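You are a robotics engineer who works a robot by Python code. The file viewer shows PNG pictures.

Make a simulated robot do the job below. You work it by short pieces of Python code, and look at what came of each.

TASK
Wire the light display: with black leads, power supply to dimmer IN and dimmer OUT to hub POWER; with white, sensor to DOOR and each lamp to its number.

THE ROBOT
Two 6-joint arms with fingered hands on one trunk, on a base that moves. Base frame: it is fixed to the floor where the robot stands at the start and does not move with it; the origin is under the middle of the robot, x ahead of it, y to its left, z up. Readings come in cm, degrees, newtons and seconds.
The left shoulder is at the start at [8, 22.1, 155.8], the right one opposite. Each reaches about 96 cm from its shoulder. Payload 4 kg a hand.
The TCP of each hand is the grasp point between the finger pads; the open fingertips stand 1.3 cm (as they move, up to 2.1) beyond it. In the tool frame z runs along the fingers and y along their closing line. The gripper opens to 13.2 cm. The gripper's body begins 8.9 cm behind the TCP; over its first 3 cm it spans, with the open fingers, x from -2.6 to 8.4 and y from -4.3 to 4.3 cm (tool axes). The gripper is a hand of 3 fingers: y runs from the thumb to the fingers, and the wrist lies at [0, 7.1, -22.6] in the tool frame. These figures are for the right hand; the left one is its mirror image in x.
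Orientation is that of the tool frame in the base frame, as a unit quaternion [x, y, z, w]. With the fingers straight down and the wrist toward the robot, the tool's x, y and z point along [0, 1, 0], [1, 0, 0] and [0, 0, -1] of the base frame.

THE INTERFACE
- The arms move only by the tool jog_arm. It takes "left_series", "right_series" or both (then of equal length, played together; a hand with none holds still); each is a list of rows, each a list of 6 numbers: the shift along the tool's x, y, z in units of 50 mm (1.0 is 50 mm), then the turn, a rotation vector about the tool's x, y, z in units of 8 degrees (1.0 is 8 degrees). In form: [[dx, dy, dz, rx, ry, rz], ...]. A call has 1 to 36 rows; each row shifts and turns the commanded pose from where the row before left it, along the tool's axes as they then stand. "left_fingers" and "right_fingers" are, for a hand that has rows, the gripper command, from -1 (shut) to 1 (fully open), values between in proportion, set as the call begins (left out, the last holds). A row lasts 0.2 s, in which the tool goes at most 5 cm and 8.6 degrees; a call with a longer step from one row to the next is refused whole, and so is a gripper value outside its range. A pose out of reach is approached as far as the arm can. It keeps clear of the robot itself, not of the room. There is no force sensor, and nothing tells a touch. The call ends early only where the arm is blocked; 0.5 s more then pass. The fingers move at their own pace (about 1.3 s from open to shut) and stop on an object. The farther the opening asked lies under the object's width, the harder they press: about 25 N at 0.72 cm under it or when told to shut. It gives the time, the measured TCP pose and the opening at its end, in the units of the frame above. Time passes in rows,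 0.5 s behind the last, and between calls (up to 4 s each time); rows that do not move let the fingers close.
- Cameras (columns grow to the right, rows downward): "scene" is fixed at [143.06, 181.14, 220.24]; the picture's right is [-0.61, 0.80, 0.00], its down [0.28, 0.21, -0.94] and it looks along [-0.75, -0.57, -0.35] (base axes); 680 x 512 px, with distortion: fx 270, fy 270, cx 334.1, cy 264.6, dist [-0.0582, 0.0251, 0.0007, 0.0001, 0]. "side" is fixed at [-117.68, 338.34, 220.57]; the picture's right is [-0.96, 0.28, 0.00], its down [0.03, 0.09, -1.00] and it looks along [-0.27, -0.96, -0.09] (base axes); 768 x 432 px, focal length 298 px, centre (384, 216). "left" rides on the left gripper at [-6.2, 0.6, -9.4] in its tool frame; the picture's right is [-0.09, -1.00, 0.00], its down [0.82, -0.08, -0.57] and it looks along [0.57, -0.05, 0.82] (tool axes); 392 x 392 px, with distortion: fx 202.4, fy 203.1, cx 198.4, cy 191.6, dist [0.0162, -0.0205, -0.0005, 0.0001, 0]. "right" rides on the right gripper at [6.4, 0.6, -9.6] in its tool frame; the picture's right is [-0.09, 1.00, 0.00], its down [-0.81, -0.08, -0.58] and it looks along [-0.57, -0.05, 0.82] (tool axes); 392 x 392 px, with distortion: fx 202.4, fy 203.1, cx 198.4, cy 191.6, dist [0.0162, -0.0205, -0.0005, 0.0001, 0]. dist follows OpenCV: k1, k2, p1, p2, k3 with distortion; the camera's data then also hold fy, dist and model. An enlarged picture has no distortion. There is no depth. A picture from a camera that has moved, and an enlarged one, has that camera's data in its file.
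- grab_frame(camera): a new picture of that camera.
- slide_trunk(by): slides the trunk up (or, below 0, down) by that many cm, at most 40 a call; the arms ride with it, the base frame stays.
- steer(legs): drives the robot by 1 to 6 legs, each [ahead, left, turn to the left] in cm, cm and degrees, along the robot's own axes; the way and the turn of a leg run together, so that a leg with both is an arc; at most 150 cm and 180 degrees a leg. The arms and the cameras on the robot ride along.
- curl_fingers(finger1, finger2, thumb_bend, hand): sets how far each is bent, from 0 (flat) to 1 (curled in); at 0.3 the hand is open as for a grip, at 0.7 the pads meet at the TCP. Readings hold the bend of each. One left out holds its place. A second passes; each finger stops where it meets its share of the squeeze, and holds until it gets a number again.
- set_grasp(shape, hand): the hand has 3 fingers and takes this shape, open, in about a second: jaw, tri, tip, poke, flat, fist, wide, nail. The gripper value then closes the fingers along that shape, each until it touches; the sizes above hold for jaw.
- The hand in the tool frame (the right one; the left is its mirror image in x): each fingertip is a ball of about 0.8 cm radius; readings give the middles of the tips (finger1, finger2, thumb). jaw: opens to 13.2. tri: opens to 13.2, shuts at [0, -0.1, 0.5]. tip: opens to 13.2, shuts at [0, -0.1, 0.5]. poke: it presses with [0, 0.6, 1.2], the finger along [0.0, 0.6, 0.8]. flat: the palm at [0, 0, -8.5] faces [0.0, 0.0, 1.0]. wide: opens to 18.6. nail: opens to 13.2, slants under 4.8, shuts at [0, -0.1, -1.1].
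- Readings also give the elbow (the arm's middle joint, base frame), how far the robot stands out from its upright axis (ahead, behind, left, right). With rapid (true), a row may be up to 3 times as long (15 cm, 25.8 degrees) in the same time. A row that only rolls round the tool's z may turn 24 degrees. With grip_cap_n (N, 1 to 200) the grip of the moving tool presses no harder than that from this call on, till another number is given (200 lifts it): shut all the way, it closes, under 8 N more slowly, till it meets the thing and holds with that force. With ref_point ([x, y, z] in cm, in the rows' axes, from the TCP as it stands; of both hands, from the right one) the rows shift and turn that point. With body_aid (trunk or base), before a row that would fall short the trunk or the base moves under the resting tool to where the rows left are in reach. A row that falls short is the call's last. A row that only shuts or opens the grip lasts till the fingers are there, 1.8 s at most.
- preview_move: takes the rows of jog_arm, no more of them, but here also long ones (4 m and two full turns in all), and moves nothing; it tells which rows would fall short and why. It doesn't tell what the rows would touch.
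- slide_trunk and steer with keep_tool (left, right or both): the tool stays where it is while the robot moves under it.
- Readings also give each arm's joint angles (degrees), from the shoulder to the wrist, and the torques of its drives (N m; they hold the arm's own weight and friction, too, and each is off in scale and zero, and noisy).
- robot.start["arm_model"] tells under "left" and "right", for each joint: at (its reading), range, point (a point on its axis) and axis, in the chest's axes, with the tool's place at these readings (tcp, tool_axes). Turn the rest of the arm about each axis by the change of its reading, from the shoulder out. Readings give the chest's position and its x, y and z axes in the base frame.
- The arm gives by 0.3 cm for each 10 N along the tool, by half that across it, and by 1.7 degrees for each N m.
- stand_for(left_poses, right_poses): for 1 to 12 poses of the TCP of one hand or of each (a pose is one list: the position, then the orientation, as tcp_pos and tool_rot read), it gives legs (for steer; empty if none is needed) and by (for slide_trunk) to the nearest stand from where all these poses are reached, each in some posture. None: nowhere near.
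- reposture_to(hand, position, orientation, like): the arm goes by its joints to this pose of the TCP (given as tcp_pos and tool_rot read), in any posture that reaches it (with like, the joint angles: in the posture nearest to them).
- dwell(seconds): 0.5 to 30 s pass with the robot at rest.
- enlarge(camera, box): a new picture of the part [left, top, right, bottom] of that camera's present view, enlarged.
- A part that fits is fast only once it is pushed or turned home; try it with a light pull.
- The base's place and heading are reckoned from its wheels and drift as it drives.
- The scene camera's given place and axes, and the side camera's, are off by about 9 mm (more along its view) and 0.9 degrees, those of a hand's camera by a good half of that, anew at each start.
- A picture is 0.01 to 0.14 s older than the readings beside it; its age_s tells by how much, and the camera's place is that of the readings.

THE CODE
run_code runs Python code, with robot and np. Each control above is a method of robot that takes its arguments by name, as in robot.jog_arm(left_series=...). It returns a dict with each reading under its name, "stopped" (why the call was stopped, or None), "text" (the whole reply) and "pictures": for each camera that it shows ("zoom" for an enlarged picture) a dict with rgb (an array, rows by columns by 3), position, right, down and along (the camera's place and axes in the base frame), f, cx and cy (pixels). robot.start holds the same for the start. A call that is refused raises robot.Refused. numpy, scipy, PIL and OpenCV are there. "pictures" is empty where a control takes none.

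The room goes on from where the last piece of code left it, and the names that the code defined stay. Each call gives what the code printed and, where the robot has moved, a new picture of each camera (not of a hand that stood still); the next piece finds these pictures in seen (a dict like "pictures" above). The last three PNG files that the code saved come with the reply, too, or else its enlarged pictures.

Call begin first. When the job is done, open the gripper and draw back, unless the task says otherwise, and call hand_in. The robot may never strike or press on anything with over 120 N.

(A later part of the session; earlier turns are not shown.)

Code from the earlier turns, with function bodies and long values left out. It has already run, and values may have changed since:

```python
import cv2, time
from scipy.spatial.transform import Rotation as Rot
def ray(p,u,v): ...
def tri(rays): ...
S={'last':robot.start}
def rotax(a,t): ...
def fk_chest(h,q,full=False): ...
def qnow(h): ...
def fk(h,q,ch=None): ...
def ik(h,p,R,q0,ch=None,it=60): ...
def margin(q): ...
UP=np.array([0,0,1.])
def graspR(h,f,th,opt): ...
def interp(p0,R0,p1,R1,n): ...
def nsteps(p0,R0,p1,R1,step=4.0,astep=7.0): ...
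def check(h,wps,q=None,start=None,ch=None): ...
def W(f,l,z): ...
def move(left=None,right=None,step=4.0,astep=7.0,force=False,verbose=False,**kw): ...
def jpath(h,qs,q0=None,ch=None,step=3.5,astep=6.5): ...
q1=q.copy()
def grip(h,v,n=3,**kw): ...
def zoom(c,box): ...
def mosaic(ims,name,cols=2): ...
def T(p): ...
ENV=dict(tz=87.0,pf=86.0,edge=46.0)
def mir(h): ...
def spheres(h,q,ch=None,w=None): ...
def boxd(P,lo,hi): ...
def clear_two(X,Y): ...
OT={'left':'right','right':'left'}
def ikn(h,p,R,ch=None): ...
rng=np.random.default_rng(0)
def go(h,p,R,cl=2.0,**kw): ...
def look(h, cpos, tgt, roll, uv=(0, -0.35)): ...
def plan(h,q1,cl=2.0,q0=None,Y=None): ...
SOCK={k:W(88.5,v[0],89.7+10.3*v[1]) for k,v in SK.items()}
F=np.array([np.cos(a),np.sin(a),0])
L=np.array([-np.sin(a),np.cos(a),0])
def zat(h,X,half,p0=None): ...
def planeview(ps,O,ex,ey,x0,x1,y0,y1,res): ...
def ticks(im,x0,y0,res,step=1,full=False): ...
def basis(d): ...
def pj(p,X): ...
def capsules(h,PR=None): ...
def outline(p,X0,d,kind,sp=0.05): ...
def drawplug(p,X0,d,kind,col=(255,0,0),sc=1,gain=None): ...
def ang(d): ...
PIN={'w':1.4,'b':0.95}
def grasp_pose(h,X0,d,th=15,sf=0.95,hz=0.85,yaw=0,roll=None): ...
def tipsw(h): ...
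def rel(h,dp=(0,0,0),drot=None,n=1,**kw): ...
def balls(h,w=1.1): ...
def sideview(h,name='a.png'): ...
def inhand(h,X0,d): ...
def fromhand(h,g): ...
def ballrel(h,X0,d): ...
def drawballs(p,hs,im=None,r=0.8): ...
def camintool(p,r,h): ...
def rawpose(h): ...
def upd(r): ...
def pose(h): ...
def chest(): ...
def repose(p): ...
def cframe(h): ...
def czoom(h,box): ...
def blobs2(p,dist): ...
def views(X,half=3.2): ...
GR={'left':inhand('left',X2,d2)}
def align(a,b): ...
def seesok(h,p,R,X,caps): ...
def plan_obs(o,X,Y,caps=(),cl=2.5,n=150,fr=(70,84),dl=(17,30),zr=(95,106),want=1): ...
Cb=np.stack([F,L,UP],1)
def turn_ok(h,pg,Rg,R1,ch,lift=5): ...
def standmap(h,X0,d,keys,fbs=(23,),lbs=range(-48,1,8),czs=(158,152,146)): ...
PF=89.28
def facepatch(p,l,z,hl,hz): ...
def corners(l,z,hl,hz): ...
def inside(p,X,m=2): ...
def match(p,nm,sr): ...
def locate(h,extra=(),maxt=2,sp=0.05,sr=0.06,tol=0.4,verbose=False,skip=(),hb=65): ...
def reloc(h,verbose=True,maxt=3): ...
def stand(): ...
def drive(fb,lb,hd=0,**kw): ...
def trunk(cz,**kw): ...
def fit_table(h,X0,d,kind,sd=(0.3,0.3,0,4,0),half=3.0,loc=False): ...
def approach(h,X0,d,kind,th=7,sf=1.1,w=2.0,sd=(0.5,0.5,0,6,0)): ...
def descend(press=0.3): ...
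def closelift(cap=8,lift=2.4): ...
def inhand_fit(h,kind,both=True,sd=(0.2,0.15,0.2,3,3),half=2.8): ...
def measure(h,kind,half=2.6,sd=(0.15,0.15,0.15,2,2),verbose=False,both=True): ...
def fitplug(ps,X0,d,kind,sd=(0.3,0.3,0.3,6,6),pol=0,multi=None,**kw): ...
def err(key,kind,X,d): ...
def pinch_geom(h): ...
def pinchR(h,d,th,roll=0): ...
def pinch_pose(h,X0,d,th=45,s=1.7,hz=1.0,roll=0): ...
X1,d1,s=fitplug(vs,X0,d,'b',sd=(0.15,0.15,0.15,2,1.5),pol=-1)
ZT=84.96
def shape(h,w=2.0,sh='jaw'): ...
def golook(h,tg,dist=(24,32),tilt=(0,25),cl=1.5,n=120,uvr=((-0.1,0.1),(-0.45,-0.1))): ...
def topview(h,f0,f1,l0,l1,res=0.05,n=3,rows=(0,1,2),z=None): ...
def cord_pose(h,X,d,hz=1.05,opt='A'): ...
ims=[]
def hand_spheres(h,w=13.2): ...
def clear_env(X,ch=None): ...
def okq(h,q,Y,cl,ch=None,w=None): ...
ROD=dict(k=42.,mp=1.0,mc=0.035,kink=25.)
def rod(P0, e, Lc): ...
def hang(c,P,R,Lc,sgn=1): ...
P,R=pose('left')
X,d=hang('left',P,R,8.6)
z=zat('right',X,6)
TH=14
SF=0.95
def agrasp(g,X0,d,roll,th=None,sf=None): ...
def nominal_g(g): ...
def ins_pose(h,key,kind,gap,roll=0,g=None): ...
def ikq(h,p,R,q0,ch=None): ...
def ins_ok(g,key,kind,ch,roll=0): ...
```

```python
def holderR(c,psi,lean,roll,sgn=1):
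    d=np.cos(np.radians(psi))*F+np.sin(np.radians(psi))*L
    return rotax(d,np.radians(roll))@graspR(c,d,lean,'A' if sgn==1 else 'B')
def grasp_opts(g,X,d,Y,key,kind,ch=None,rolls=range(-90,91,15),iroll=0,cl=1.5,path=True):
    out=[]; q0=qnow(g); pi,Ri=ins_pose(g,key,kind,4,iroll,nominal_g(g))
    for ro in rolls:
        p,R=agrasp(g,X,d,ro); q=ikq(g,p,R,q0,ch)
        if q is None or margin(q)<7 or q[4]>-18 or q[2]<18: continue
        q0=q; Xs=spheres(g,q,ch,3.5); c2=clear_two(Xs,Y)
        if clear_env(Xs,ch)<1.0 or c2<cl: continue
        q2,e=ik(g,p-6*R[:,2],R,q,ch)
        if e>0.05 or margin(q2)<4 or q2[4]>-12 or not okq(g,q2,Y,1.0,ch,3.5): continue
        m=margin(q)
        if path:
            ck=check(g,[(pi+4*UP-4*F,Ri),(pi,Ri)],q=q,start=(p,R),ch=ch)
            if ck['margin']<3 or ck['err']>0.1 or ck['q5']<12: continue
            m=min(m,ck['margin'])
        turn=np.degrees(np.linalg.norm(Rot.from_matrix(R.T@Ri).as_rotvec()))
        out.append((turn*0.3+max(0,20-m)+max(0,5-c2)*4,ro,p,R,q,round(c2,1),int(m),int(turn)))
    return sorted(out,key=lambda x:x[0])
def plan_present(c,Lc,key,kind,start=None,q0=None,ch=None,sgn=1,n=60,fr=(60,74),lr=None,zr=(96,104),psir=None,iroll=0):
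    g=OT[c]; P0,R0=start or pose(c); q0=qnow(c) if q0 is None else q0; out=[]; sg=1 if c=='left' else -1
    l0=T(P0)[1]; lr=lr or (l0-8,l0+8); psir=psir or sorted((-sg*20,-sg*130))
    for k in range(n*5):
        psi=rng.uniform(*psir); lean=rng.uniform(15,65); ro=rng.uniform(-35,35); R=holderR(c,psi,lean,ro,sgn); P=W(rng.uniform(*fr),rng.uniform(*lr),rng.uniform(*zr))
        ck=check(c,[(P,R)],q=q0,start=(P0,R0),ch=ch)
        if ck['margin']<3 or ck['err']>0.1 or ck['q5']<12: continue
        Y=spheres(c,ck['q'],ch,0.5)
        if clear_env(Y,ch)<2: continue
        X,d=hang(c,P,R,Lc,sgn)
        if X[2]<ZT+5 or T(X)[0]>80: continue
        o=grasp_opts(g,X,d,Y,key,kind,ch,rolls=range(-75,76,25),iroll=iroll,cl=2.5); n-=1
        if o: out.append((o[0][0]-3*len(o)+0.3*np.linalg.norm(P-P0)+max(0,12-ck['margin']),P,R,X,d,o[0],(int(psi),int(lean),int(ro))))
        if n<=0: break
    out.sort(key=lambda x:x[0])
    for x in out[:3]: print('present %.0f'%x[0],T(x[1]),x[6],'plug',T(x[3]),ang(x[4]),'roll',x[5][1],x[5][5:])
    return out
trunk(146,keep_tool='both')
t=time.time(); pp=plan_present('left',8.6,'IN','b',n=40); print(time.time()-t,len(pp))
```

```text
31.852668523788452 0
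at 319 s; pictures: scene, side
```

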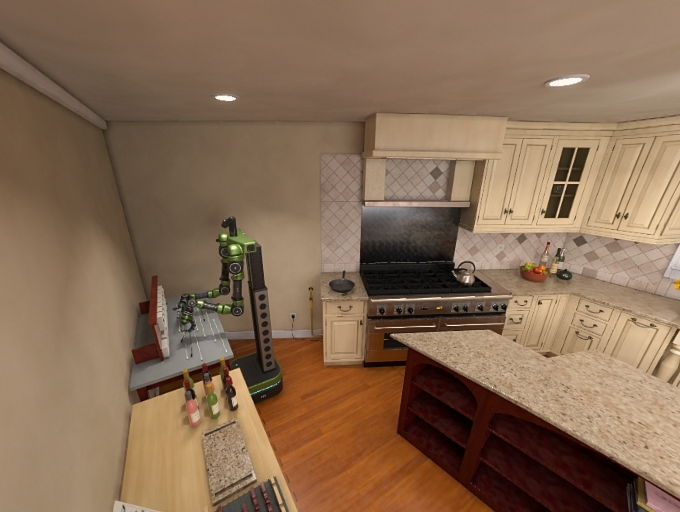

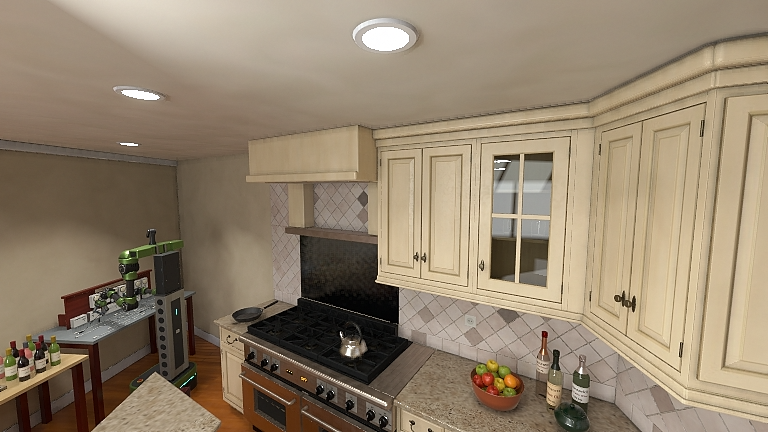

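```python
import math
KIN={}
for h in ('left','right'):
    P,R,pts,axs=fk_chest(h,np.zeros(6),True)
    a4,a5,a6=axs[3],axs[4],axs[5]; wc=tri([(pts[3],a4),(pts[4],a5),(pts[5],a6)])[0]
    z=a4/np.linalg.norm(a4); y=a5-z*(a5@z); y/=np.linalg.norm(y); B=np.stack([np.cross(y,z),y,z],1)
    z1=axs[0]*np.sign(axs[0][2]); y1=-(axs[1]-z1*(axs[1]@z1)); y1/=np.linalg.norm(y1); A=np.stack([np.cross(y1,z1),y1,z1],1)
    u=A.T@(pts[2]-pts[1]); f=A.T@(wc-pts[2])
    KIN[h]=dict(P=P,R=R,sh=pts[1],ax=axs,wt=R.T@(wc-P),B=B,A=A,s1=np.sign(axs[0][2]),l1=math.hypot(u[0],u[2]),l2=math.hypot(f[0],f[2]),a1=math.atan2(u[2],u[0]),a2=math.atan2(f[2],f[0]),s6=np.sign(a4@a6))
    print(h,a4@a6,a4@a5,u,f,KIN[h]['wt'])
def ika(h,p,R,ch=None,flip=False):
    K=KIN[h]; c,C=ch or chest(); Rt=C.T@R; w=K['A'].T@(C.T@(np.asarray(p)-c)+Rt@K['wt']-K['sh'])
    az=math.atan2(w[1],w[0]); r=math.hypot(w[0],w[1]); D=math.hypot(r,w[2]); l1,l2=K['l1'],K['l2']
    ce=(D*D-l1*l1-l2*l2)/(2*l1*l2)
    if abs(ce)>1: return None
    e=math.acos(ce); t1=math.atan2(w[2],r)-math.atan2(l2*math.sin(e),l1+l2*math.cos(e))
    q1=az*K['s1']; q2=t1-K['a1']; q3=e-(K['a2']-K['a1'])
    R3=rotax(K['ax'][0],q1)@rotax(K['ax'][1],q2+q3); M=K['B'].T@R3.T@Rt@K['R'].T@K['B']
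    s=1 if flip else -1; q5=s*math.acos(max(-1,min(1,M[2,2]))); q4=math.atan2(s*M[1,2],s*M[0,2]); q6=math.atan2(s*M[2,1],-s*M[2,0])*K['s6']
    return np.degrees([q1,q2,q3,q4,q5,q6])
for h in ('left','right'):
    q=qnow(h); print(q,ika(h,*fk(h,q))-q)
ik_num=ik
def ik(h,p,R,q0,ch=None,it=0):
    q=ika(h,p,R,ch)
    if q is None: return np.array(q0,float),9.
    q0=np.asarray(q0,float); q[[3,5]]+=360*np.round((q0-q)[[3,5]]/360); return q,0.
def ikn(h,p,R,ch=None): return ika(h,p,R,ch)
def ikq(h,p,R,q0,ch=None): return ika(h,p,R,ch)
from collections import Counter
def diag(c,Lc,key,kind,n=300,**kw):
    g=OT[c]; cnt=Counter(); P0,R0=pose(c); ch=chest(); good=[]
    for k in range(n):
        psi=rng.uniform(-140,0); lean=rng.uniform(0,70); ro=rng.uniform(-50,50); R=holderR(c,psi,lean,ro); P=W(rng.uniform(58,76),rng.uniform(-8,16),rng.uniform(96,108))
        q=ikn(c,P,R,ch)
        if q is None or margin(q)<3 or q[5]>0: cnt['c ik']+=1; continue
        Y=spheres(c,q,ch,0.5)
        if clear_env(Y,ch)<2: cnt['c env']+=1; continue
        X,d=hang(c,P,R,Lc)
        for r_ in range(-150,151,30):
            p,Rg=agrasp(g,X,d,r_); qg=ikn(g,p,Rg,ch)
            if qg is None: cnt['g reach']+=1; continue
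            if margin(qg)<7 or qg[4]>-18: cnt['g lim']+=1; continue
            Xs=spheres(g,qg,ch,3.5); c2=clear_two(Xs,Y)
            if clear_env(Xs,ch)<1: cnt['g env']+=1; continue
            if c2<1.5: cnt['two']+=1; continue
            cnt['ok']+=1; good.append((c2,psi,lean,ro,*T(P),*ang(d),r_,*qg))
    print(cnt); return np.array(sorted(good,reverse=True))
t=time.time(); gd=diag('left',8.6,'IN','b'); print(time.time()-t); print(np.round(gd[:25]).astype(int))
```

```text
left 0.999999991078568 -1.1300280194114503e-05 [  3.8  -0.  -37.5] [ -3.8  -0.  -34.2] [  0.     7.07 -22.56]
right 0.999999999283846 3.7768972813910476e-05 [  3.8    0.   -37.49] [ -3.8    0.   -34.21] [  0.     7.07 -22.56]
[ -16.1   -0.9  112.7  -27.9  -82.4 -136.9] [-0.   -0.02  0.01 -0.01 -0.01  0.  ]
[  7.2   3.   87.   89.7 -78.5  98.5] [-0.01 -0.01  0.01  0.    0.   -0.  ]
Counter({'g reach': 708, 'g lim': 385, 'ok': 238, 'c ik': 151, 'two': 73, 'g env': 70, 'c env': 15})
2.1005592346191406
[[   7  -77   16  -20   71   -2   98  -48  -53   60   -4    5   90   45 -103  -12]
 [   7  -88    2  -41   75    6   97  -68  -62   30  -12   18   69   48 -107   -2]
 [   7 -102    5   46   59    7  103  -87  -45   30  -31  -14  130   37 -107   45]
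 [   7  -55   13  -13   60   14  102  -28  -52   60  -29    8   93   46 -102   -5]
 [   6  -83   28   -1   70   -1   99  -55  -43   60   -9   -3  107   36  -98   -2]
 [   6  -94   44  -31   59    5  106  -47  -46   60  -21   -9  124   40 -104    9]
 [   6  -82    9  -10   69    6   96  -56  -54   60  -16   -2   95   45  -86    1]
 [   6  -88    2  -41   75    6   97  -68  -62   60  -17    0   88   52  -75    7]
 [   6  -70   36    5   62    1   97  -42  -37   60  -15   -9  112   32  -99  -10]
 [   6  -90    9   12   64   -7  105  -67  -49   60    2  -19  128   43 -102    5]
 [   6  -61    6    0   59   12   97  -36  -52   60  -26    0   95   45  -94   -6]
 [   6  -44    6    4   64   10   97  -20  -52   60  -22   18   72   42 -105  -24]
 [   6  -71   50  -25   70   11  102  -22  -42   60  -22   23   78   36 -107  -20]
 [   6 -117   45  -10   68   -8  104  -78  -38   60   -6  -17  132   27  -97   18]
 [   6  -43   38    8   62    6   96  -17  -35   60  -22    9   94   31 -107  -27]
 [   6  -65   46  -11   61    5   97  -24  -38   60  -20    3  100   33 -106  -21]
 [   6  -35   38   10   69   11  100  -10  -35   60  -24   26   75   30 -107  -32]
 [   6 -101   53  -20   74    1   99  -52  -38   60  -12    5  100   32  -98   -3]
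 [   6  -44   21   28   68   15  103  -30  -40   60  -27   17   90   35 -103   -7]
 [   6  -77   55  -18   73    7   96  -27  -37   60  -18   21   76   32 -100  -25]
 [   6 -102   54  -10   59   -2  103  -56  -33   60  -16  -20  135   27 -102    6]
 [   6  -51   28   28   63    9   98  -39  -37   60  -25    0  107   31  -98   -3]
 [   6 -103   64  -22   74   -7   99  -43  -36   60   -1    9   97   32 -108  -21]
 [   6  -75   31   29   68   -4   99  -64  -35   60   -9  -12  120   28  -95    5]
 [   6  -98    0  -18   62   -7  106  -74  -58   60    4  -26  126   50  -94    7]]
at 319 s; pictures: none, as the robot has not moved
```

```python
FAR=np.array([[0,0,-500,1.]])
def grasp_opts(g,X,d,Y,key,kind,ch=None,rolls=range(-120,121,10),iroll=0,cl=1.5):
    out=[]; pi,Ri=ins_pose(g,key,kind,4,iroll,nominal_g(g)); qi=ikn(g,pi,Ri,ch)
    for ro in rolls:
        p,R=agrasp(g,X,d,ro); q=ikn(g,p,R,ch)
        if q is None or margin(q)<7 or q[4]>-18 or q[2]<18: continue
        Xs=spheres(g,q,ch,3.5); c2=clear_two(Xs,Y)
        if clear_env(Xs,ch)<1.0 or c2<cl: continue
        q2,e=ik(g,p-6*R[:,2],R,q,ch)
        if e>0.05 or margin(q2)<4 or q2[4]>-12 or not okq(g,q2,Y,1.0,ch,3.5): continue
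        if qi is not None and np.abs(qi-q).max()>170: continue
        turn=np.degrees(np.linalg.norm(Rot.from_matrix(R.T@Ri).as_rotvec())); m=min(margin(q),margin(q2))
        out.append((turn*0.25+max(0,22-m)+max(0,5-c2)*4,ro,p,R,q,round(c2,1),int(m),int(turn)))
    return sorted(out,key=lambda x:x[0])
def plan_present(c,Lc,key,kind,start=None,q0=None,ch=None,sgn=1,n=150,fr=(62,74),lr=None,zr=(96,104),psir=None,iroll=0,show=2):
    g=OT[c]; P0,R0=start or pose(c); q0=qnow(c) if q0 is None else q0; out=[]; sg=1 if c=='left' else -1
    l0=T(P0)[1]; lr=lr or (l0-8,l0+8); psir=psir or sorted((-sg*20,-sg*130))
    for k in range(n):
        psi=rng.uniform(*psir); lean=rng.uniform(10,60); ro=rng.uniform(-35,35); R=holderR(c,psi,lean,ro,sgn); P=W(rng.uniform(*fr),rng.uniform(*lr),rng.uniform(*zr))
        q,e=ik(c,P,R,q0,ch)
        if e>0 or margin(q)<5 or q[4]>-15 or np.abs(q-q0).max()>130: continue
        Y=spheres(c,q,ch,0.5)
        if clear_env(Y,ch)<2: continue
        X,d=hang(c,P,R,Lc,sgn)
        if X[2]<ZT+4.5 or T(X)[0]>80: continue
        o=grasp_opts(g,X,d,Y,key,kind,ch,rolls=range(-120,121,20),iroll=iroll,cl=2.5)
        if not o: continue
        ck=check(c,[(P,R)],q=q0,start=(P0,R0),ch=ch)
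        if ck['margin']<1.5 or ck['err']>0.1 or ck['q5']<12: continue
        out.append((o[0][0]-3*len(o)+0.4*np.linalg.norm(P-P0)+max(0,12-ck['margin']),P,R,X,d,o[0],(int(psi),int(lean),int(ro))))
    out.sort(key=lambda x:x[0])
    for x in out[:show]: print('present %.0f'%x[0],T(x[1]),x[6],'plug',T(x[3]),ang(x[4]),'roll',x[5][1],x[5][5:])
    return out
t=time.time(); pp=plan_present('left',8.6,'IN','b'); print(time.time()-t,len(pp))
x=pp[0]; print(clear_two(spheres('left',ikn('left',x[1],x[2]),None,0.5),spheres('right',qnow('right'))))
```

```text
present 19 [67.56  5.71 98.88] (-36, 57, 20) plug [ 77.98   1.46 100.64] [-21.1  -18.69] roll 80 (np.float64(5.1), 27, 87)
present 19 [64.94  1.33 96.04] (-74, 37, -8) plug [73.58 -5.95 92.74] [-40.38 -40.49] roll 80 (np.float64(6.0), 33, 106)
1.542968511581421 52
15.58196575408498
at 319 s; pictures: none, as the robot has not moved
```

```python
def detect(p,X,d,kind,rad=2.5,dang=24,depth=(0.93,1,1.07)):
    sc=min(1,28/(p['f']/np.linalg.norm(X-p['position'])))   # about 28 px per cm
    g=np.log(cv2.resize(np.asarray(p['rgb']).astype(np.float32).mean(2),None,fx=sc,fy=sc,interpolation=cv2.INTER_AREA)+25); g=cv2.GaussianBlur(g,(0,0),0.7)
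    gx=cv2.Sobel(g,cv2.CV_32F,1,0)/8; gy=cv2.Sobel(g,cv2.CV_32F,0,1)/8; m=gx*gx+gy*gy; den=m+0.03**2
    ch=[cv2.GaussianBlur(a,(0,0),1.0) for a in((gx*gx-gy*gy)/den,2*gx*gy/den)]; pad=40; ch=[cv2.copyMakeBorder(a,pad,pad,pad,pad,cv2.BORDER_CONSTANT,value=0) for a in ch]
    o=p['position']; Cn=X-1.3*d; v=(Cn-o)/np.linalg.norm(Cn-o); e1=np.cross(v,d); e1/=np.linalg.norm(e1); big=dict(p); big['caps']=[]; out=[]
    rp=rad*p['f']/np.linalg.norm(Cn-o)*sc; c0=pj(p,Cn)*sc+pad; YY,XX=np.mgrid[:ch[0].shape[0],:ch[0].shape[1]]; mask=(XX-c0[0])**2+(YY-c0[1])**2<rp*rp
    for k in depth:
        for tl in (-0.7*dang,0,0.7*dang):
            d1=rotax(e1,np.radians(tl))@d; C1=o+(Cn-o)*k; M,n,part=outline(big,C1+1.3*d1,d1,kind,0.07)
            if len(M)<20: continue
            u0=(pj(p,C1+1.3*d1+M@basis(d1).T)-pj(p,C1))*sc; a0=np.arctan2(n[:,1],n[:,0]); w=np.array([1.2,1,0.7])[part]
            for ro in np.arange(-dang,dang+1,4):
                t=np.radians(ro); u=u0@np.array([[np.cos(t),np.sin(t)],[-np.sin(t),np.cos(t)]]); r=int(np.abs(u).max())+2; ui=np.round(u).astype(int)+r; s=0
                for c_,f_ in zip(ch,(np.cos,np.sin)):
                    K=np.zeros((2*r+1,2*r+1),np.float32); np.add.at(K,(ui[:,1],ui[:,0]),w*f_(2*(a0+t))); s=s+cv2.filter2D(c_,-1,K,borderType=cv2.BORDER_CONSTANT)
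                s=np.where(mask,s,-9)/w.sum(); i=np.unravel_index(s.argmax(),s.shape); oo,rv=ray(p,(i[1]-pad+0.5)/sc-0.5,(i[0]-pad+0.5)/sc-0.5)
                d2=align(v,rv)@rotax(v,t)@d1; out.append((s[i],oo+rv*np.linalg.norm(C1-o)+1.3*d2,d2))
    out.sort(key=lambda x:-x[0]); return out[0]
def stereo(ps,X,d,kind,rad=2.5,dang=24):
    ds=[detect(p,X,d,kind,rad,dang) for p in ps]
    Cn,e=tri([(p['position'],(x[1]-1.3*x[2]-p['position'])/np.linalg.norm(x[1]-1.3*x[2]-p['position'])) for p,x in zip(ps,ds)])
    A=0.02*(np.eye(3)-np.outer(d,d))
    for p,x in zip(ps,ds):
        n=np.cross(x[1]-p['position'],x[2]); n/=np.linalg.norm(n); A+=np.outer(n,n)+0.03*(np.eye(3)-np.outer(x[2],x[2]))
    d1=np.linalg.eigh(A)[1][:,0]; d1*=np.sign(d1@d)
    X1,d1,s=fitplug(ps,Cn+1.3*d1,d1,kind,sd=(0.12,0.12,0.12,3,3),pol=-1 if kind=='b' else 0)
    print('stereo det',[round(float(x[0]),2) for x in ds],'miss',e.round(2),'fit',T(X1),ang(d1),round(s,2),'vs pred',T(X1-X)); return X1,d1,s
def snap(h,X,half):
    z=zat(h,X,half); locate(h,[z],maxt=1); return z
def goc(h,p,R,cl=0.8,**kw):
    # straight move if it is clear, else planned in joint space
    P0,R0=pose(h); Y=spheres(OT[h],qnow(OT[h])); q=qnow(h); ok=True
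    for a_,b_ in interp(P0,R0,np.asarray(p,float),R,nsteps(P0,R0,np.asarray(p,float),R,2,5)):
        q2,e=ik(h,a_,b_,q)
        if e>0 or np.abs(q2-q).max()>20 or not okq(h,q2,Y,cl): ok=False; break
        q=q2
    return move(**{h:[(p,R)]},**kw) if ok else go(h,p,R,cl,**kw)
x=pp[0]; r=move(left=[(x[1],x[2])],step=1.5,astep=4); upd(robot.dwell(seconds=1.5))
X,d=hang('left',*pose('left'),8.6); ro=x[5][1]
shape('right',4.5); ps=[]
for dro,back in ((-40,8),(0,6)):
    p,R=agrasp('right',X,d,ro+dro); q=ikn('right',p-back*R[:,2],R); print(q)
    goc('right',p-back*R[:,2],R); ps.append(snap('right',X-1.3*d,5))
X1,d1,s=stereo(ps,X,d,'b')
mosaic([drawplug(p,X1,d1,'b') for p in ps],'a.png')
```

```text
[ -23.29   19.39  108.14    6.99 -133.99  -33.87]
Traceback (most recent call last):
  File "code66", line 45, in <module>
    goc('right',p-back*R[:,2],R); ps.append(snap('right',X-1.3*d,5))
    ~~~^^^^^^^^^^^^^^^^^^^^^^^^^
  File "code66", line 39, in goc
    return move(**{h:[(p,R)]},**kw) if ok else go(h,p,R,cl,**kw)
                                               ~~^^^^^^^^^^^^^^^
  File "code19", line 50, in go
    wps=jpath(h,plan(h,q1,cl)); wps[-1]=(np.asarray(p,float),R)
                ~~~~^^^^^^^^^
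  File "code20", line 5, in plan
    if not okq(h,q1,Y,cl): raise RuntimeError('goal not clear %s env %.1f two %.1f'%(q1,clear_env(spheres(h,q1)),clear_two(spheres(h,q1),Y)))
                           ^^^^^^^^^^^^^^^^^^^^^^^^^^^^^^^^^^^^^^^^^^^^^^^^^^^^^^^^^^^^^^^^^^^^^^^^^^^^^^^^^^^^^^^^^^^^^^^^^^^^^^^^^^^^^^^^^^
RuntimeError: goal not clear [ -23.29   19.39  108.14    6.99 -133.99  -33.87] env 9.4 two 10.1
at 327 s; pictures: scene, right, left, side
```

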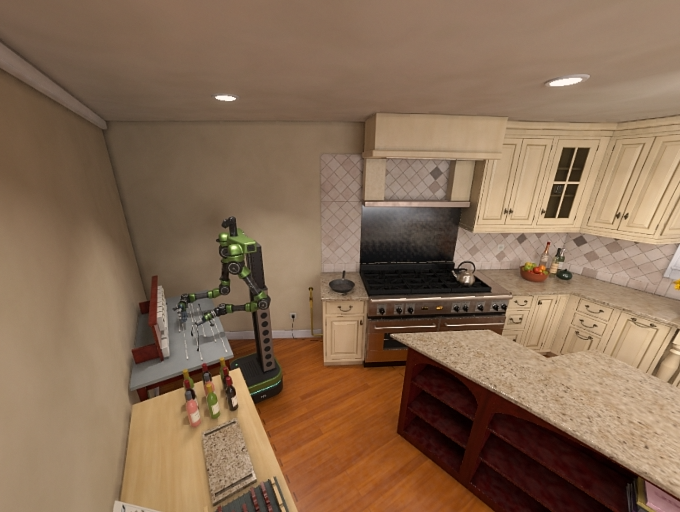

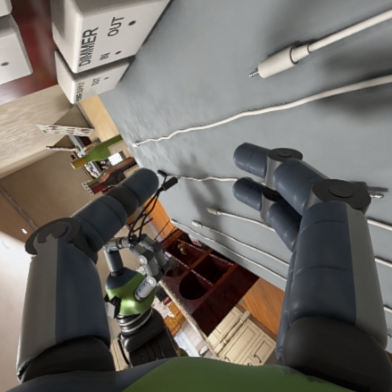

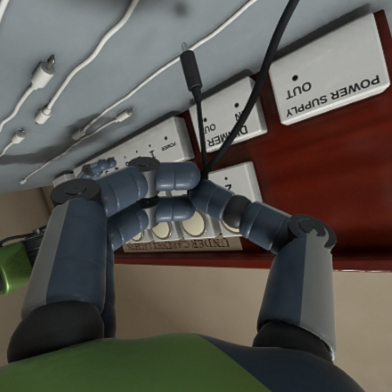

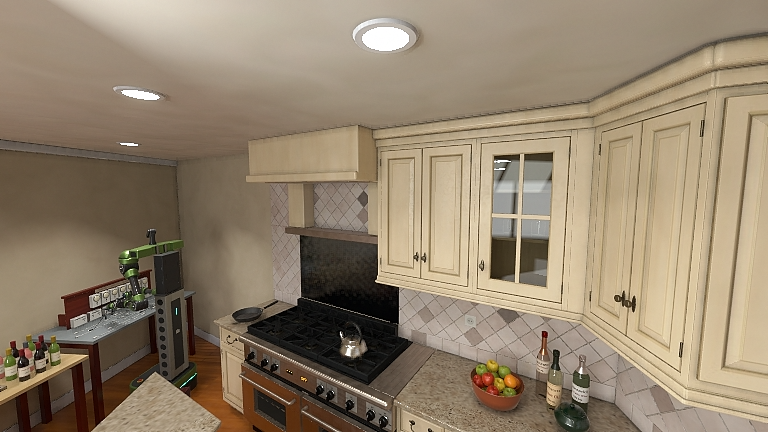

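```python
pl=cframe('left'); pr=cframe('right')
Xa,e=tri([ray(pl,187,55),ray(pr,177,181)]); Xb,e2=tri([ray(pl,195,87),ray(pr,163,187)]); print(T(Xa),e,T(Xb),e2)
za=snap('left',(Xa+Xb)/2,4); zb=snap('right',(Xa+Xb)/2,4)
mosaic([za,zb],'a.png')
```

```text
[71.67  5.48 89.39] [0.11 0.11] [72.03  5.36 91.82] [0.06 0.06]
at 327 s; pictures: a.png
```

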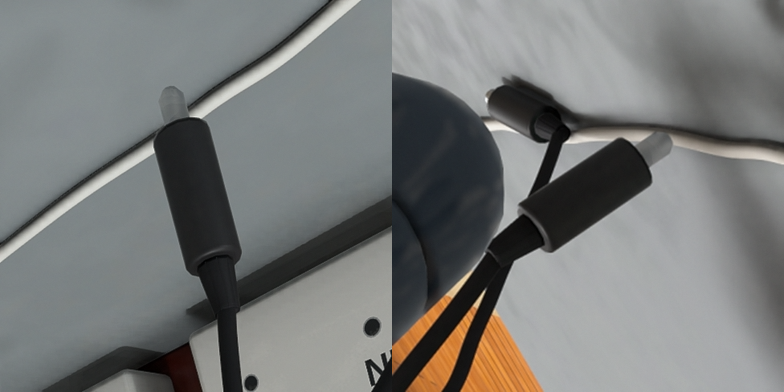

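```python
d=(Xa-Xb)/np.linalg.norm(Xa-Xb)
X1,d1,s=stereo([za,zb],Xa,d,'b',rad=1.0,dang=12)
Y=spheres('left',qnow('left'))
o=grasp_opts('right',X1,d1,Y,'IN','b',rolls=range(-180,180,10))
for x in o[:8]: print(round(x[0]),x[1],T(x[3][:,2]),np.round(x[4]),x[5:])
mosaic([drawplug(p,X1,d1,'b') for p in (za,zb)],'a.png')
```

```text
stereo det [0.63, 0.79] miss [0.04 0.04] fit [71.85  5.5  89.39] [ -4.34 -89.33] 0.71 vs pred [0.18 0.02 0.  ]
44 110 [ 0.4   0.88 -0.24] [-17.   5.  70.  79. -88.  -6.] (np.float64(3.0), 19, 134)
44 120 [ 0.55  0.8  -0.24] [-20.  -0.  77.  82. -75.  -3.] (np.float64(2.7), 33, 141)
49 130 [ 0.68  0.69 -0.23] [-25.  -5.  82.  85. -61.  -1.] (np.float64(2.0), 49, 147)
51 100 [ 0.24  0.94 -0.24] [-15.  12.  62.  76. -98. -10.] (np.float64(3.4), 9, 128)
at 327 s; pictures: a.png
```

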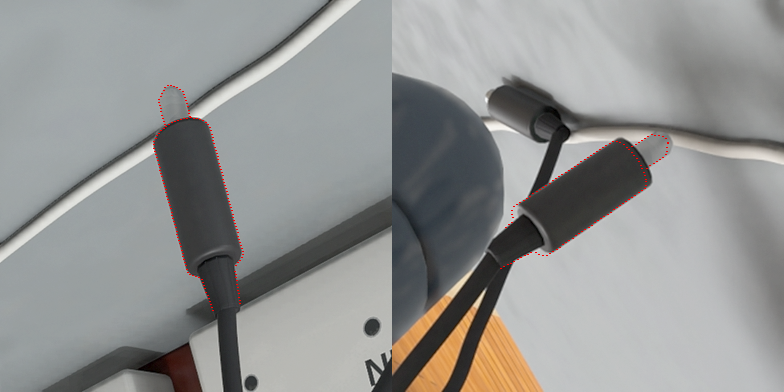

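```python
def regrasp_R(g,Rold,d):
    # keep the approach direction, adapt to the new plug axis
    dn=nominal_g(g)[1]; return align(Rold@dn,d)@Rold
def gpose(g,X,R): return X-R@nominal_g(g)[0]
def pair(g,X,d,kind,half=3.2,sd=(0.15,0.15,0.15,2,2)):
    vs=[snap(k,X-1.3*d,half) for k in (g,OT[g])]
    for z in vs: repose(z)
    X,d,s=fitplug(vs,X,d,kind,sd=sd,pol=-1 if kind=='b' else 0); return X,d,s,vs
x=o[0]; Rg=x[3]; pg=x[2]
shape('right',3.0)
goc('right',pg-5*Rg[:,2],Rg)
X1,d1,s,vs=pair('right',X1,d1,'b',sd=(0.25,0.25,0.25,2,2)); print(T(X1),ang(d1),s)
ims=[drawplug(z,X1,d1,'b') for z in vs]
Rg=regrasp_R('right',Rg,d1); pg=gpose('right',X1,Rg)
r=move(right=[(pg,Rg)],step=1.5)
X1,d1,s,vs=pair('right',X1,d1,'b'); print(T(X1),ang(d1),s)
g=inhand('right',X1,d1); print(g,nominal_g('right'))
mosaic(ims+[drawplug(z,X1,d1,'b') for z in vs],'a.png')
```

```text
[71.83  5.56 89.28] [  1.24 -88.78] 0.716143174602897
[71.85  5.56 89.22] [  3.83 -88.43] 0.7521363086225956
(array([-2.09, -0.08,  0.91]), array([-0.97,  0.01,  0.25])) (array([-2.05,  0.  ,  0.97]), array([-0.97,  0.  ,  0.24]))
at 333 s; pictures: scene, right, side, a.png
```

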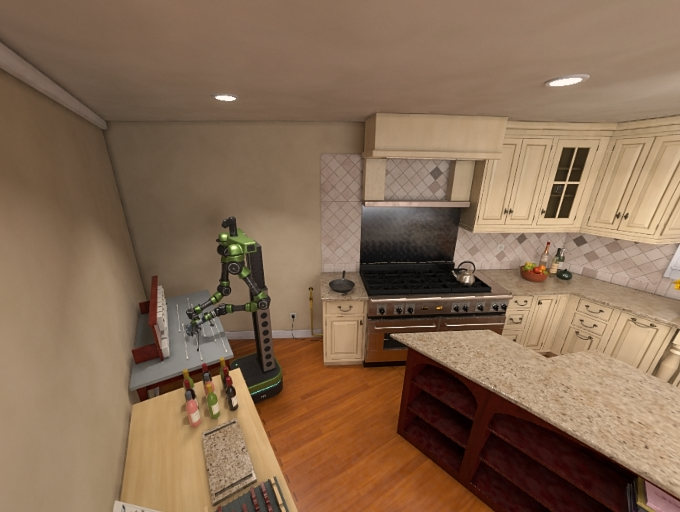

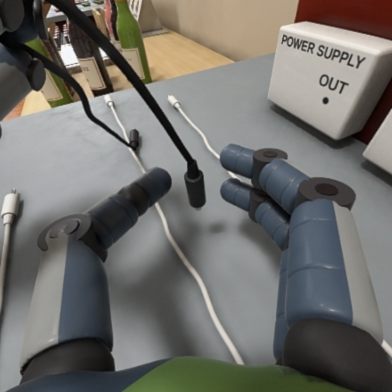

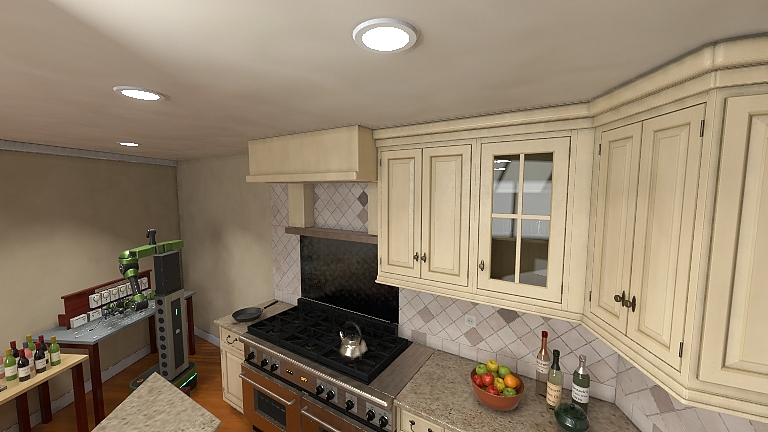

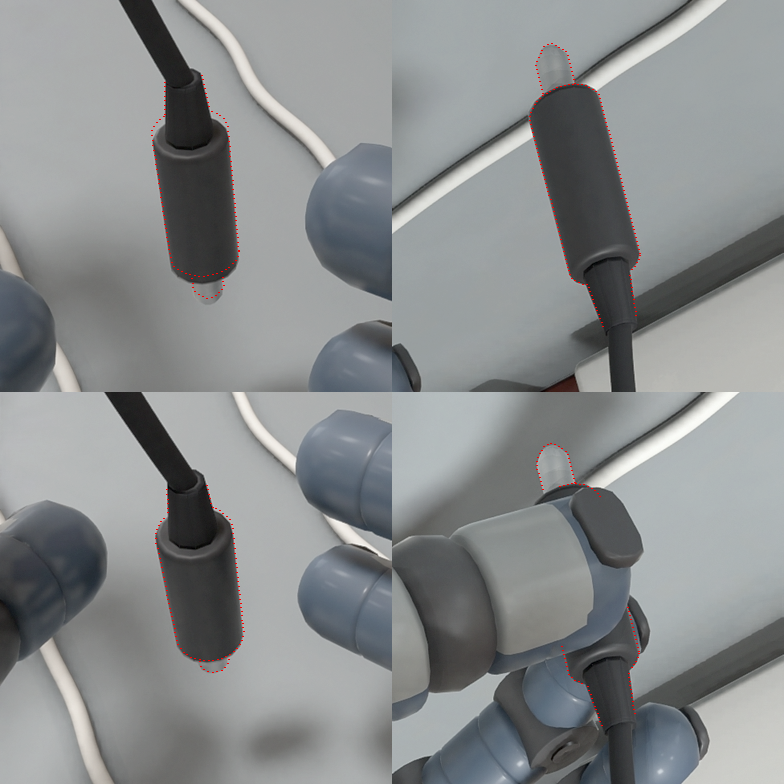

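```python
def tipsw(h):
    P,R=pose(h); ft=np.array(S['last'][h+'_fingertips'])[[1,0,2]]; return P+ft@R.T
def ballrel(h,X0,d):
    P,R=pose(h); u=-R[:,2]; u=u-d*(u@d); u/=np.linalg.norm(u); return (tipsw(h)-X0)@np.stack([d,np.cross(u,d),u],1)
r=grip('right',-1,n=4,grip_cap_n=12); print(r['right_width'],r['right_fingertips'])
X1,d1,s,vs=pair('right',X1,d1,'b',sd=(0.15,0.15,0.15,4,4)); GR['right']=inhand('right',X1,d1); print(GR['right'],s,ballrel('right',X1,d1).ravel())
mosaic([drawplug(z,X1,d1,'b') for z in vs],'a.png')
```

```text
0.51 [[1.23, 0.72, 0.44], [-1.21, 0.94, 0.65], [0.0, -1.17, 0.29]]
(array([-1.92, -0.31,  1.18]), array([-0.86, -0.17,  0.48])) 0.6550749371557729 [-1.08  1.1   0.02 -3.25  0.42 -0.91 -1.94 -1.21 -0.04]
at 336 s; pictures: scene, right, side, a.png
```

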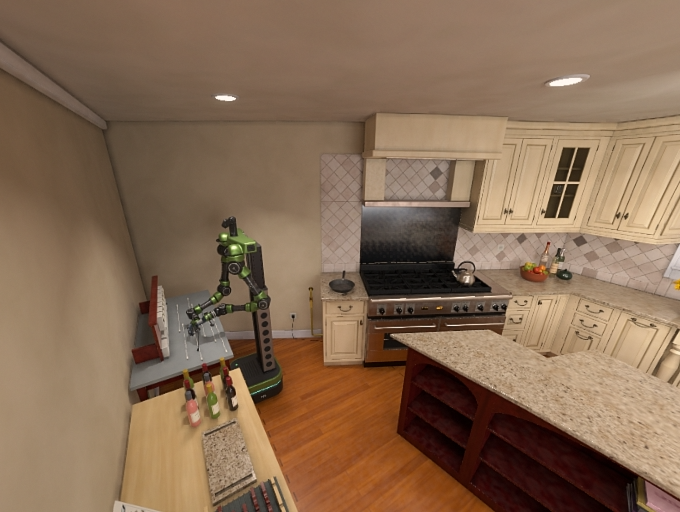

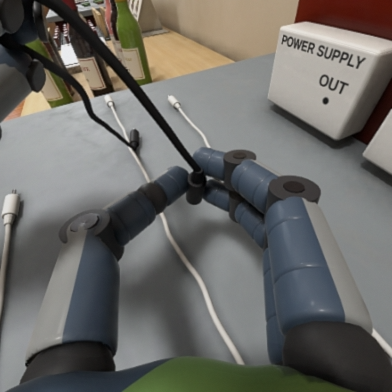

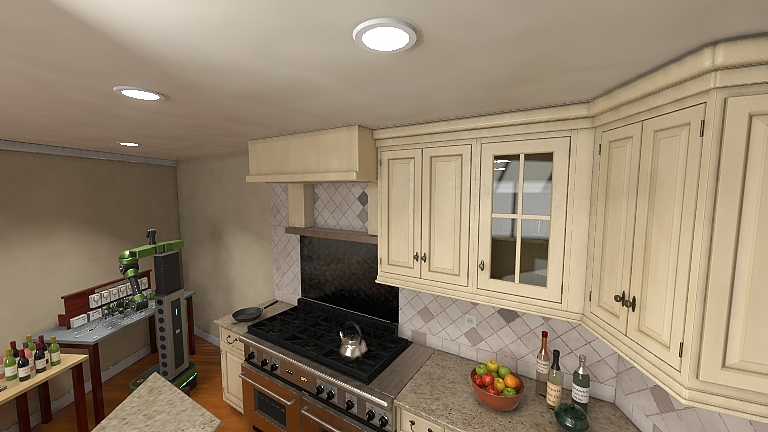

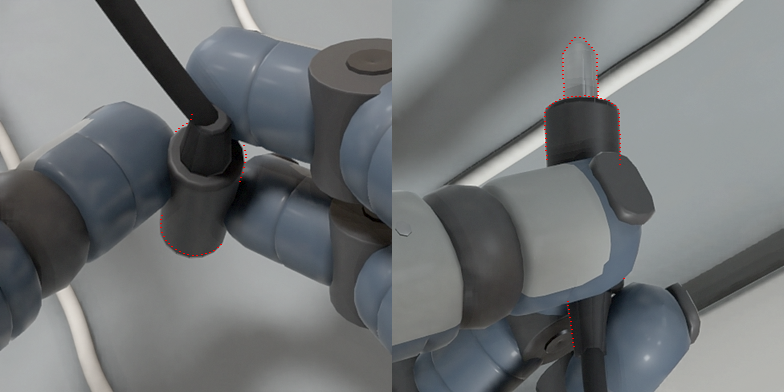

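```python
def insR(h,roll=0,g=None):
    g=g or GR[h]; R0=rotax(F,np.radians(roll))@graspR(h,F,25,'A'); return align(R0@g[1],F)@R0
def ins_pose(h,key,kind,gap,roll=0,g=None):
    g=g or GR[h]; R=insR(h,roll,g); return SOCK[key]-F*(PIN[kind]+gap)-R@g[0],R
def caps_at(h,p,R): return capsules(h,(p,R))
def plan_obs(o,X,Y,caps=(),cl=2.0,n=500,fr=(72,86),dl=(15,30),zr=(93,106),X2=None):
    t=T(X); sg=1 if o=='left' else -1; out=[]; q0=qnow(o)
    for k in range(n):
        cp=W(rng.uniform(*fr),t[1]+sg*rng.uniform(*dl),max(rng.uniform(*zr),t[2]+rng.uniform(-2,4))); roll=rng.uniform(-180,180); uv=(rng.uniform(-0.3,0.3),rng.uniform(-0.55,0.2))
        p,R=look(o,cp,X,roll,uv); q=ikn(o,p,R)
        if q is None or margin(q)<5 or q[4]>-15 or not okq(o,q,Y,cl,None,13.2): continue
        if not seesok(o,p,R,np.array([X,X+0.8*F,X-0.8*F]),list(caps)): continue
        v=X-cp; D=np.linalg.norm(v); out.append((abs(v@F/D-0.25)*30+abs(v[2])/D*20+D*0.4+np.abs(q-q0).max()*0.05,p,R,q,T(cp)))
    return sorted(out,key=lambda x:x[0])
def capsules(h,PR=None):
    P,R=PR or pose(h); ft=np.array(S['last'][h+'_fingertips']); C=[]; w=S['last'][h+'_width']; k=min(1,w/13.2); nail=S['last'][h+'_shape']=='nail' and w<6
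    for t in ft[:2]:
        if nail: a_=t+np.array([0,2.35,-0.45]); b_=t+np.array([0,4.3,-3.4])
        else: a_=t+np.array([0,1.8*(1-k)-0.5*k,-1.28*(1-k)-2.1*k]); b_=np.array([t[0],4.4*(1-k)+6.0*k,-4.0*(1-k)-5.0*k])
        C+=[(t,a_,0.88),(a_,b_,0.98),(b_,np.array([t[0],2.6,-9.5]),1.05)]
    t=ft[2]; a_=t+np.array([0,-4.2,-3.5]) if nail else np.array([0,-4.5*(1-k)-6.0*k,-4.1*(1-k)-4.8*k]); C+=[(t,a_,0.93),(a_,np.array([0,-2.5,-9.5]),1.1)]
    return [(P+R@a_,P+R@b_,r_) for a_,b_,r_ in C]
r=grip('left',-0.3,n=3); P,R=pose('left'); r=rel('left',-5*R[:,2]+3*UP,n=3)
shape('left',13.2)
pi,Ri=ins_pose('right','IN','b',-0.9); qi=ikn('right',pi,Ri); print(qi,clear_env(spheres('right',qi)))
Y=np.vstack([spheres('right',qi),spheres('right',qnow('right')),spheres('right',ikn('right',*ins_pose('right','IN','b',5)))])
c=plan_obs('left',SOCK['IN']-1.0*F,Y,caps_at('right',*ins_pose('right','IN','b',0.5))); print(len(c),[x[4] for x in c[:3]])
go('left',c[0][1],c[0][2],1.0)
pi,Ri=ins_pose('right','IN','b',6); q1=ikn('right',pi+2*UP,Ri); qs=plan('right',q1,1.5); w=jpath('right',qs); print(qs,T(np.array([a_[0] for a_ in w[::3]])))
mosaic([zoom('scene',[165,305,225,365])],'a.png',1)
```

```text
[-40.62  32.58  51.79 -48.1  -86.45 -45.35] 0.18757930476010642
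0 []
Traceback (most recent call last):
  File "code71", line 29, in <module>
    go('left',c[0][1],c[0][2],1.0)
              ~^^^
IndexError: list index out of range
at 341 s; pictures: scene, right, left, side
```

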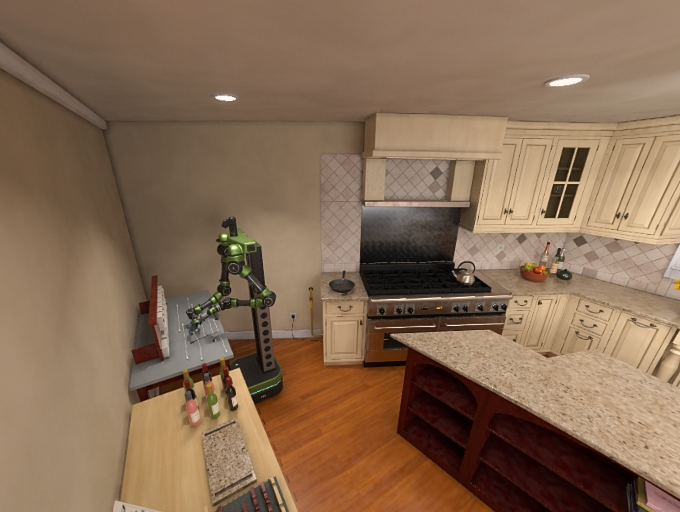

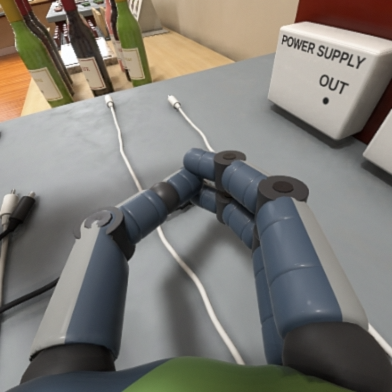

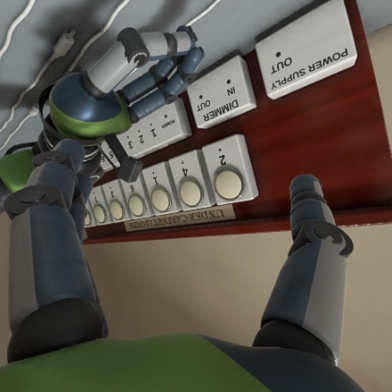

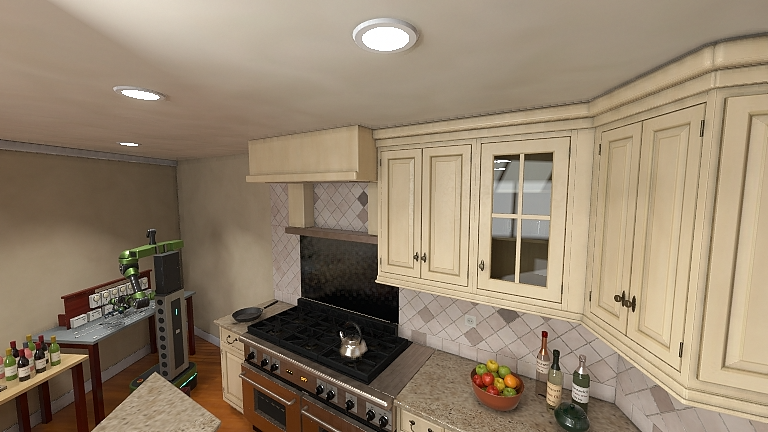

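```python
print(S['last']['right_width'],S['last']['right_fingertips'])
rel('right',6*UP,n=3); shape('right',13.2)
mosaic([zoom('scene',[165,310,230,375]),cframe('left')],'a.png')
```

```text
0.02 [[1.16, 0.25, 0.37], [-1.19, 0.2, 0.38], [0.02, -0.46, 0.21]]
at 343 s; pictures: scene, right, side, a.png
```

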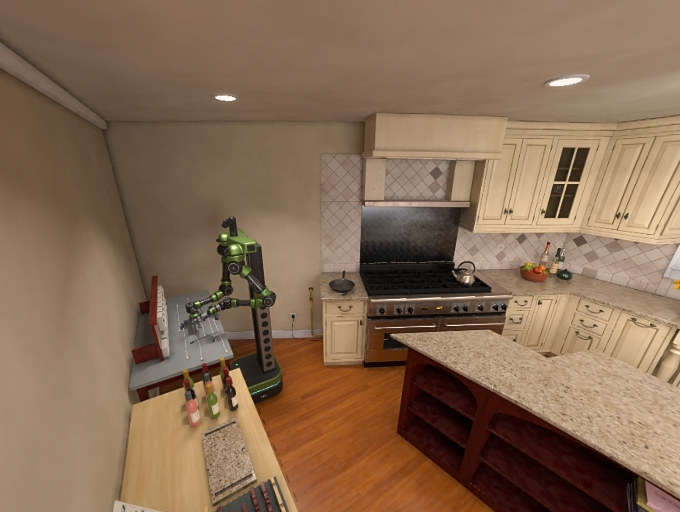

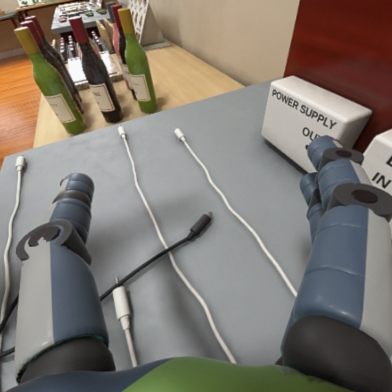

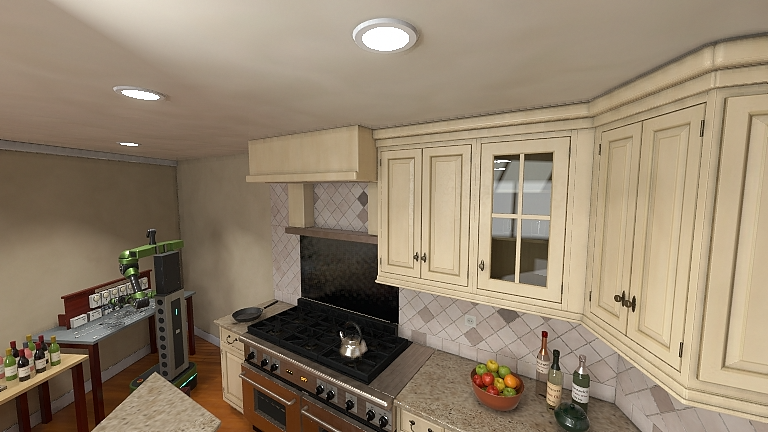

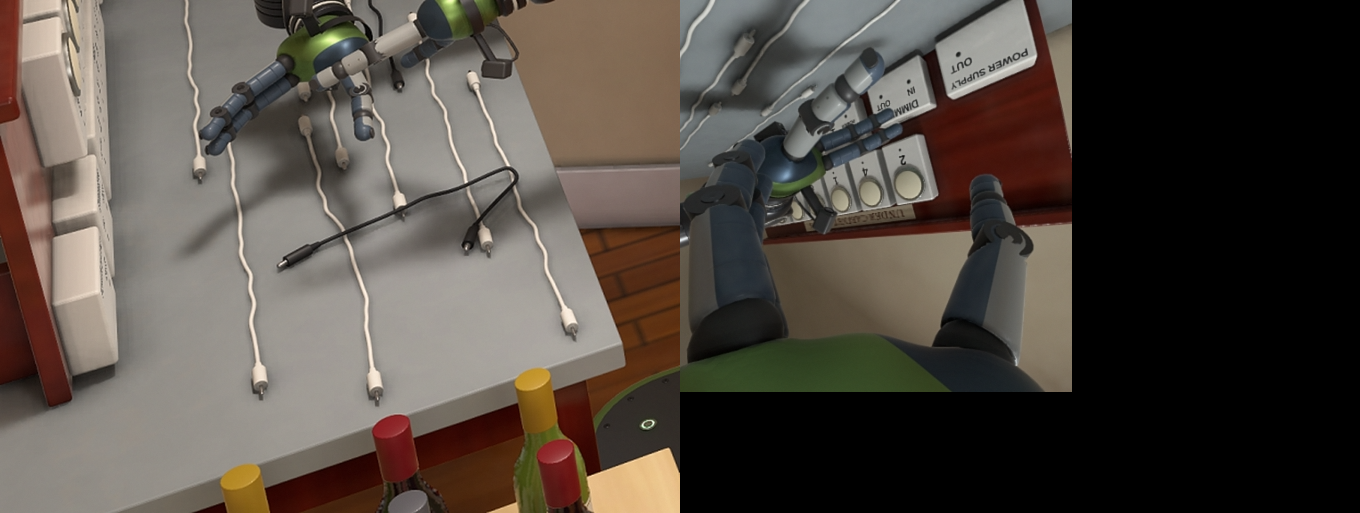

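```python
goc('right',*[(W(70,-22,101)),graspR('right',F,35,'A')])
golook('left',W(63,10,85),dist=(27,34))
mosaic([topview('left',46,82,-10,32,0.06)],'a.png',1)
```

```text
at 353 s; pictures: scene, right, left, side, a.png
```

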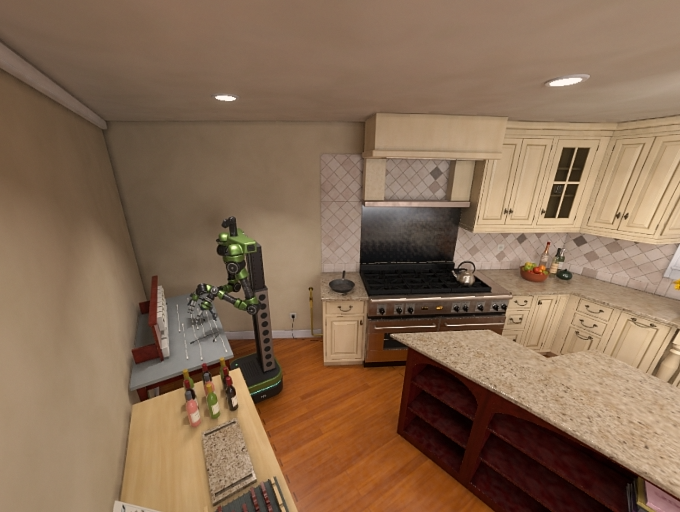

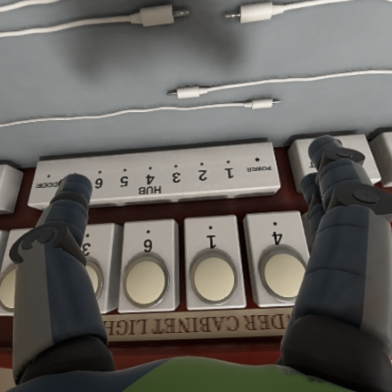

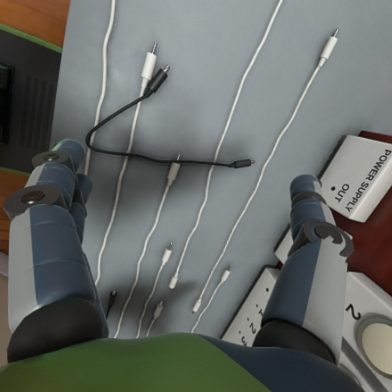

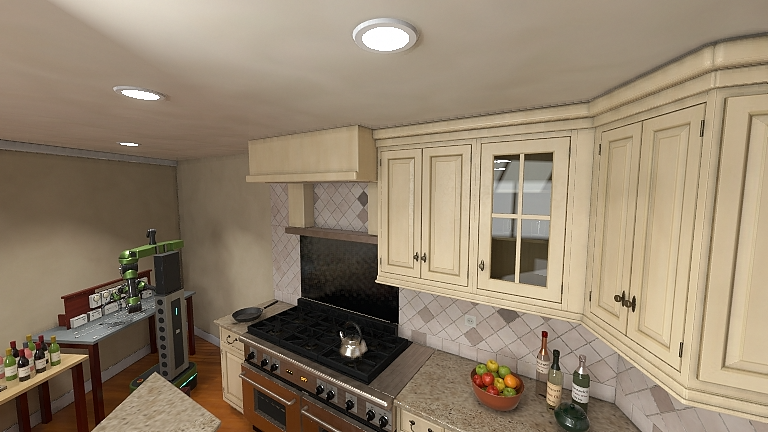

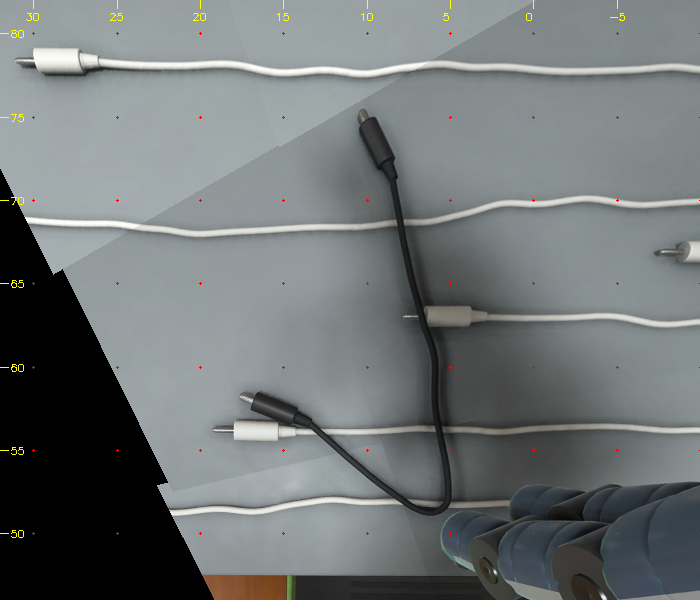

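```python
def hd(psi): return np.cos(np.radians(psi))*F+np.sin(np.radians(psi))*L
def cord_feas(c,f,l,psi,ch=None,lift=16):
    out={}
    for opt in 'AB':
        pg,Rg=cord_pose(c,W(f,l,0),hd(psi),opt=opt); m=[]
        for dz in (0,lift/2,lift):
            q=ikn(c,pg+dz*UP,Rg,ch); m.append(None if q is None else int(margin(q)))
        q=ikn(c,pg,Rg,ch); out[opt]=(m,None if q is None else np.round(q).astype(int).tolist())
    return out
c_,C_=chest()
for cz in (146,152,158): print(cz,cord_feas('left',59.7,5.8,0,(np.r_[c_[:2],cz],C_)))
```

```text
146 {'A': ([1, -8, -18], [-30, -9, 103, -37, -113, -68]), 'B': ([25, 14, 3], [-4, -16, 110, 40, -90, 97])}
152 {'A': ([9, 0, -11], [-30, -8, 92, -35, -105, -62]), 'B': ([32, 22, 12], [-4, -14, 99, 40, -82, 90])}
158 {'A': ([18, 7, -3], [-30, -5, 79, -34, -96, -56]), 'B': ([40, 30, 20], [-4, -12, 86, 42, -74, 83])}
at 353 s; pictures: none, as the robot has not moved
```

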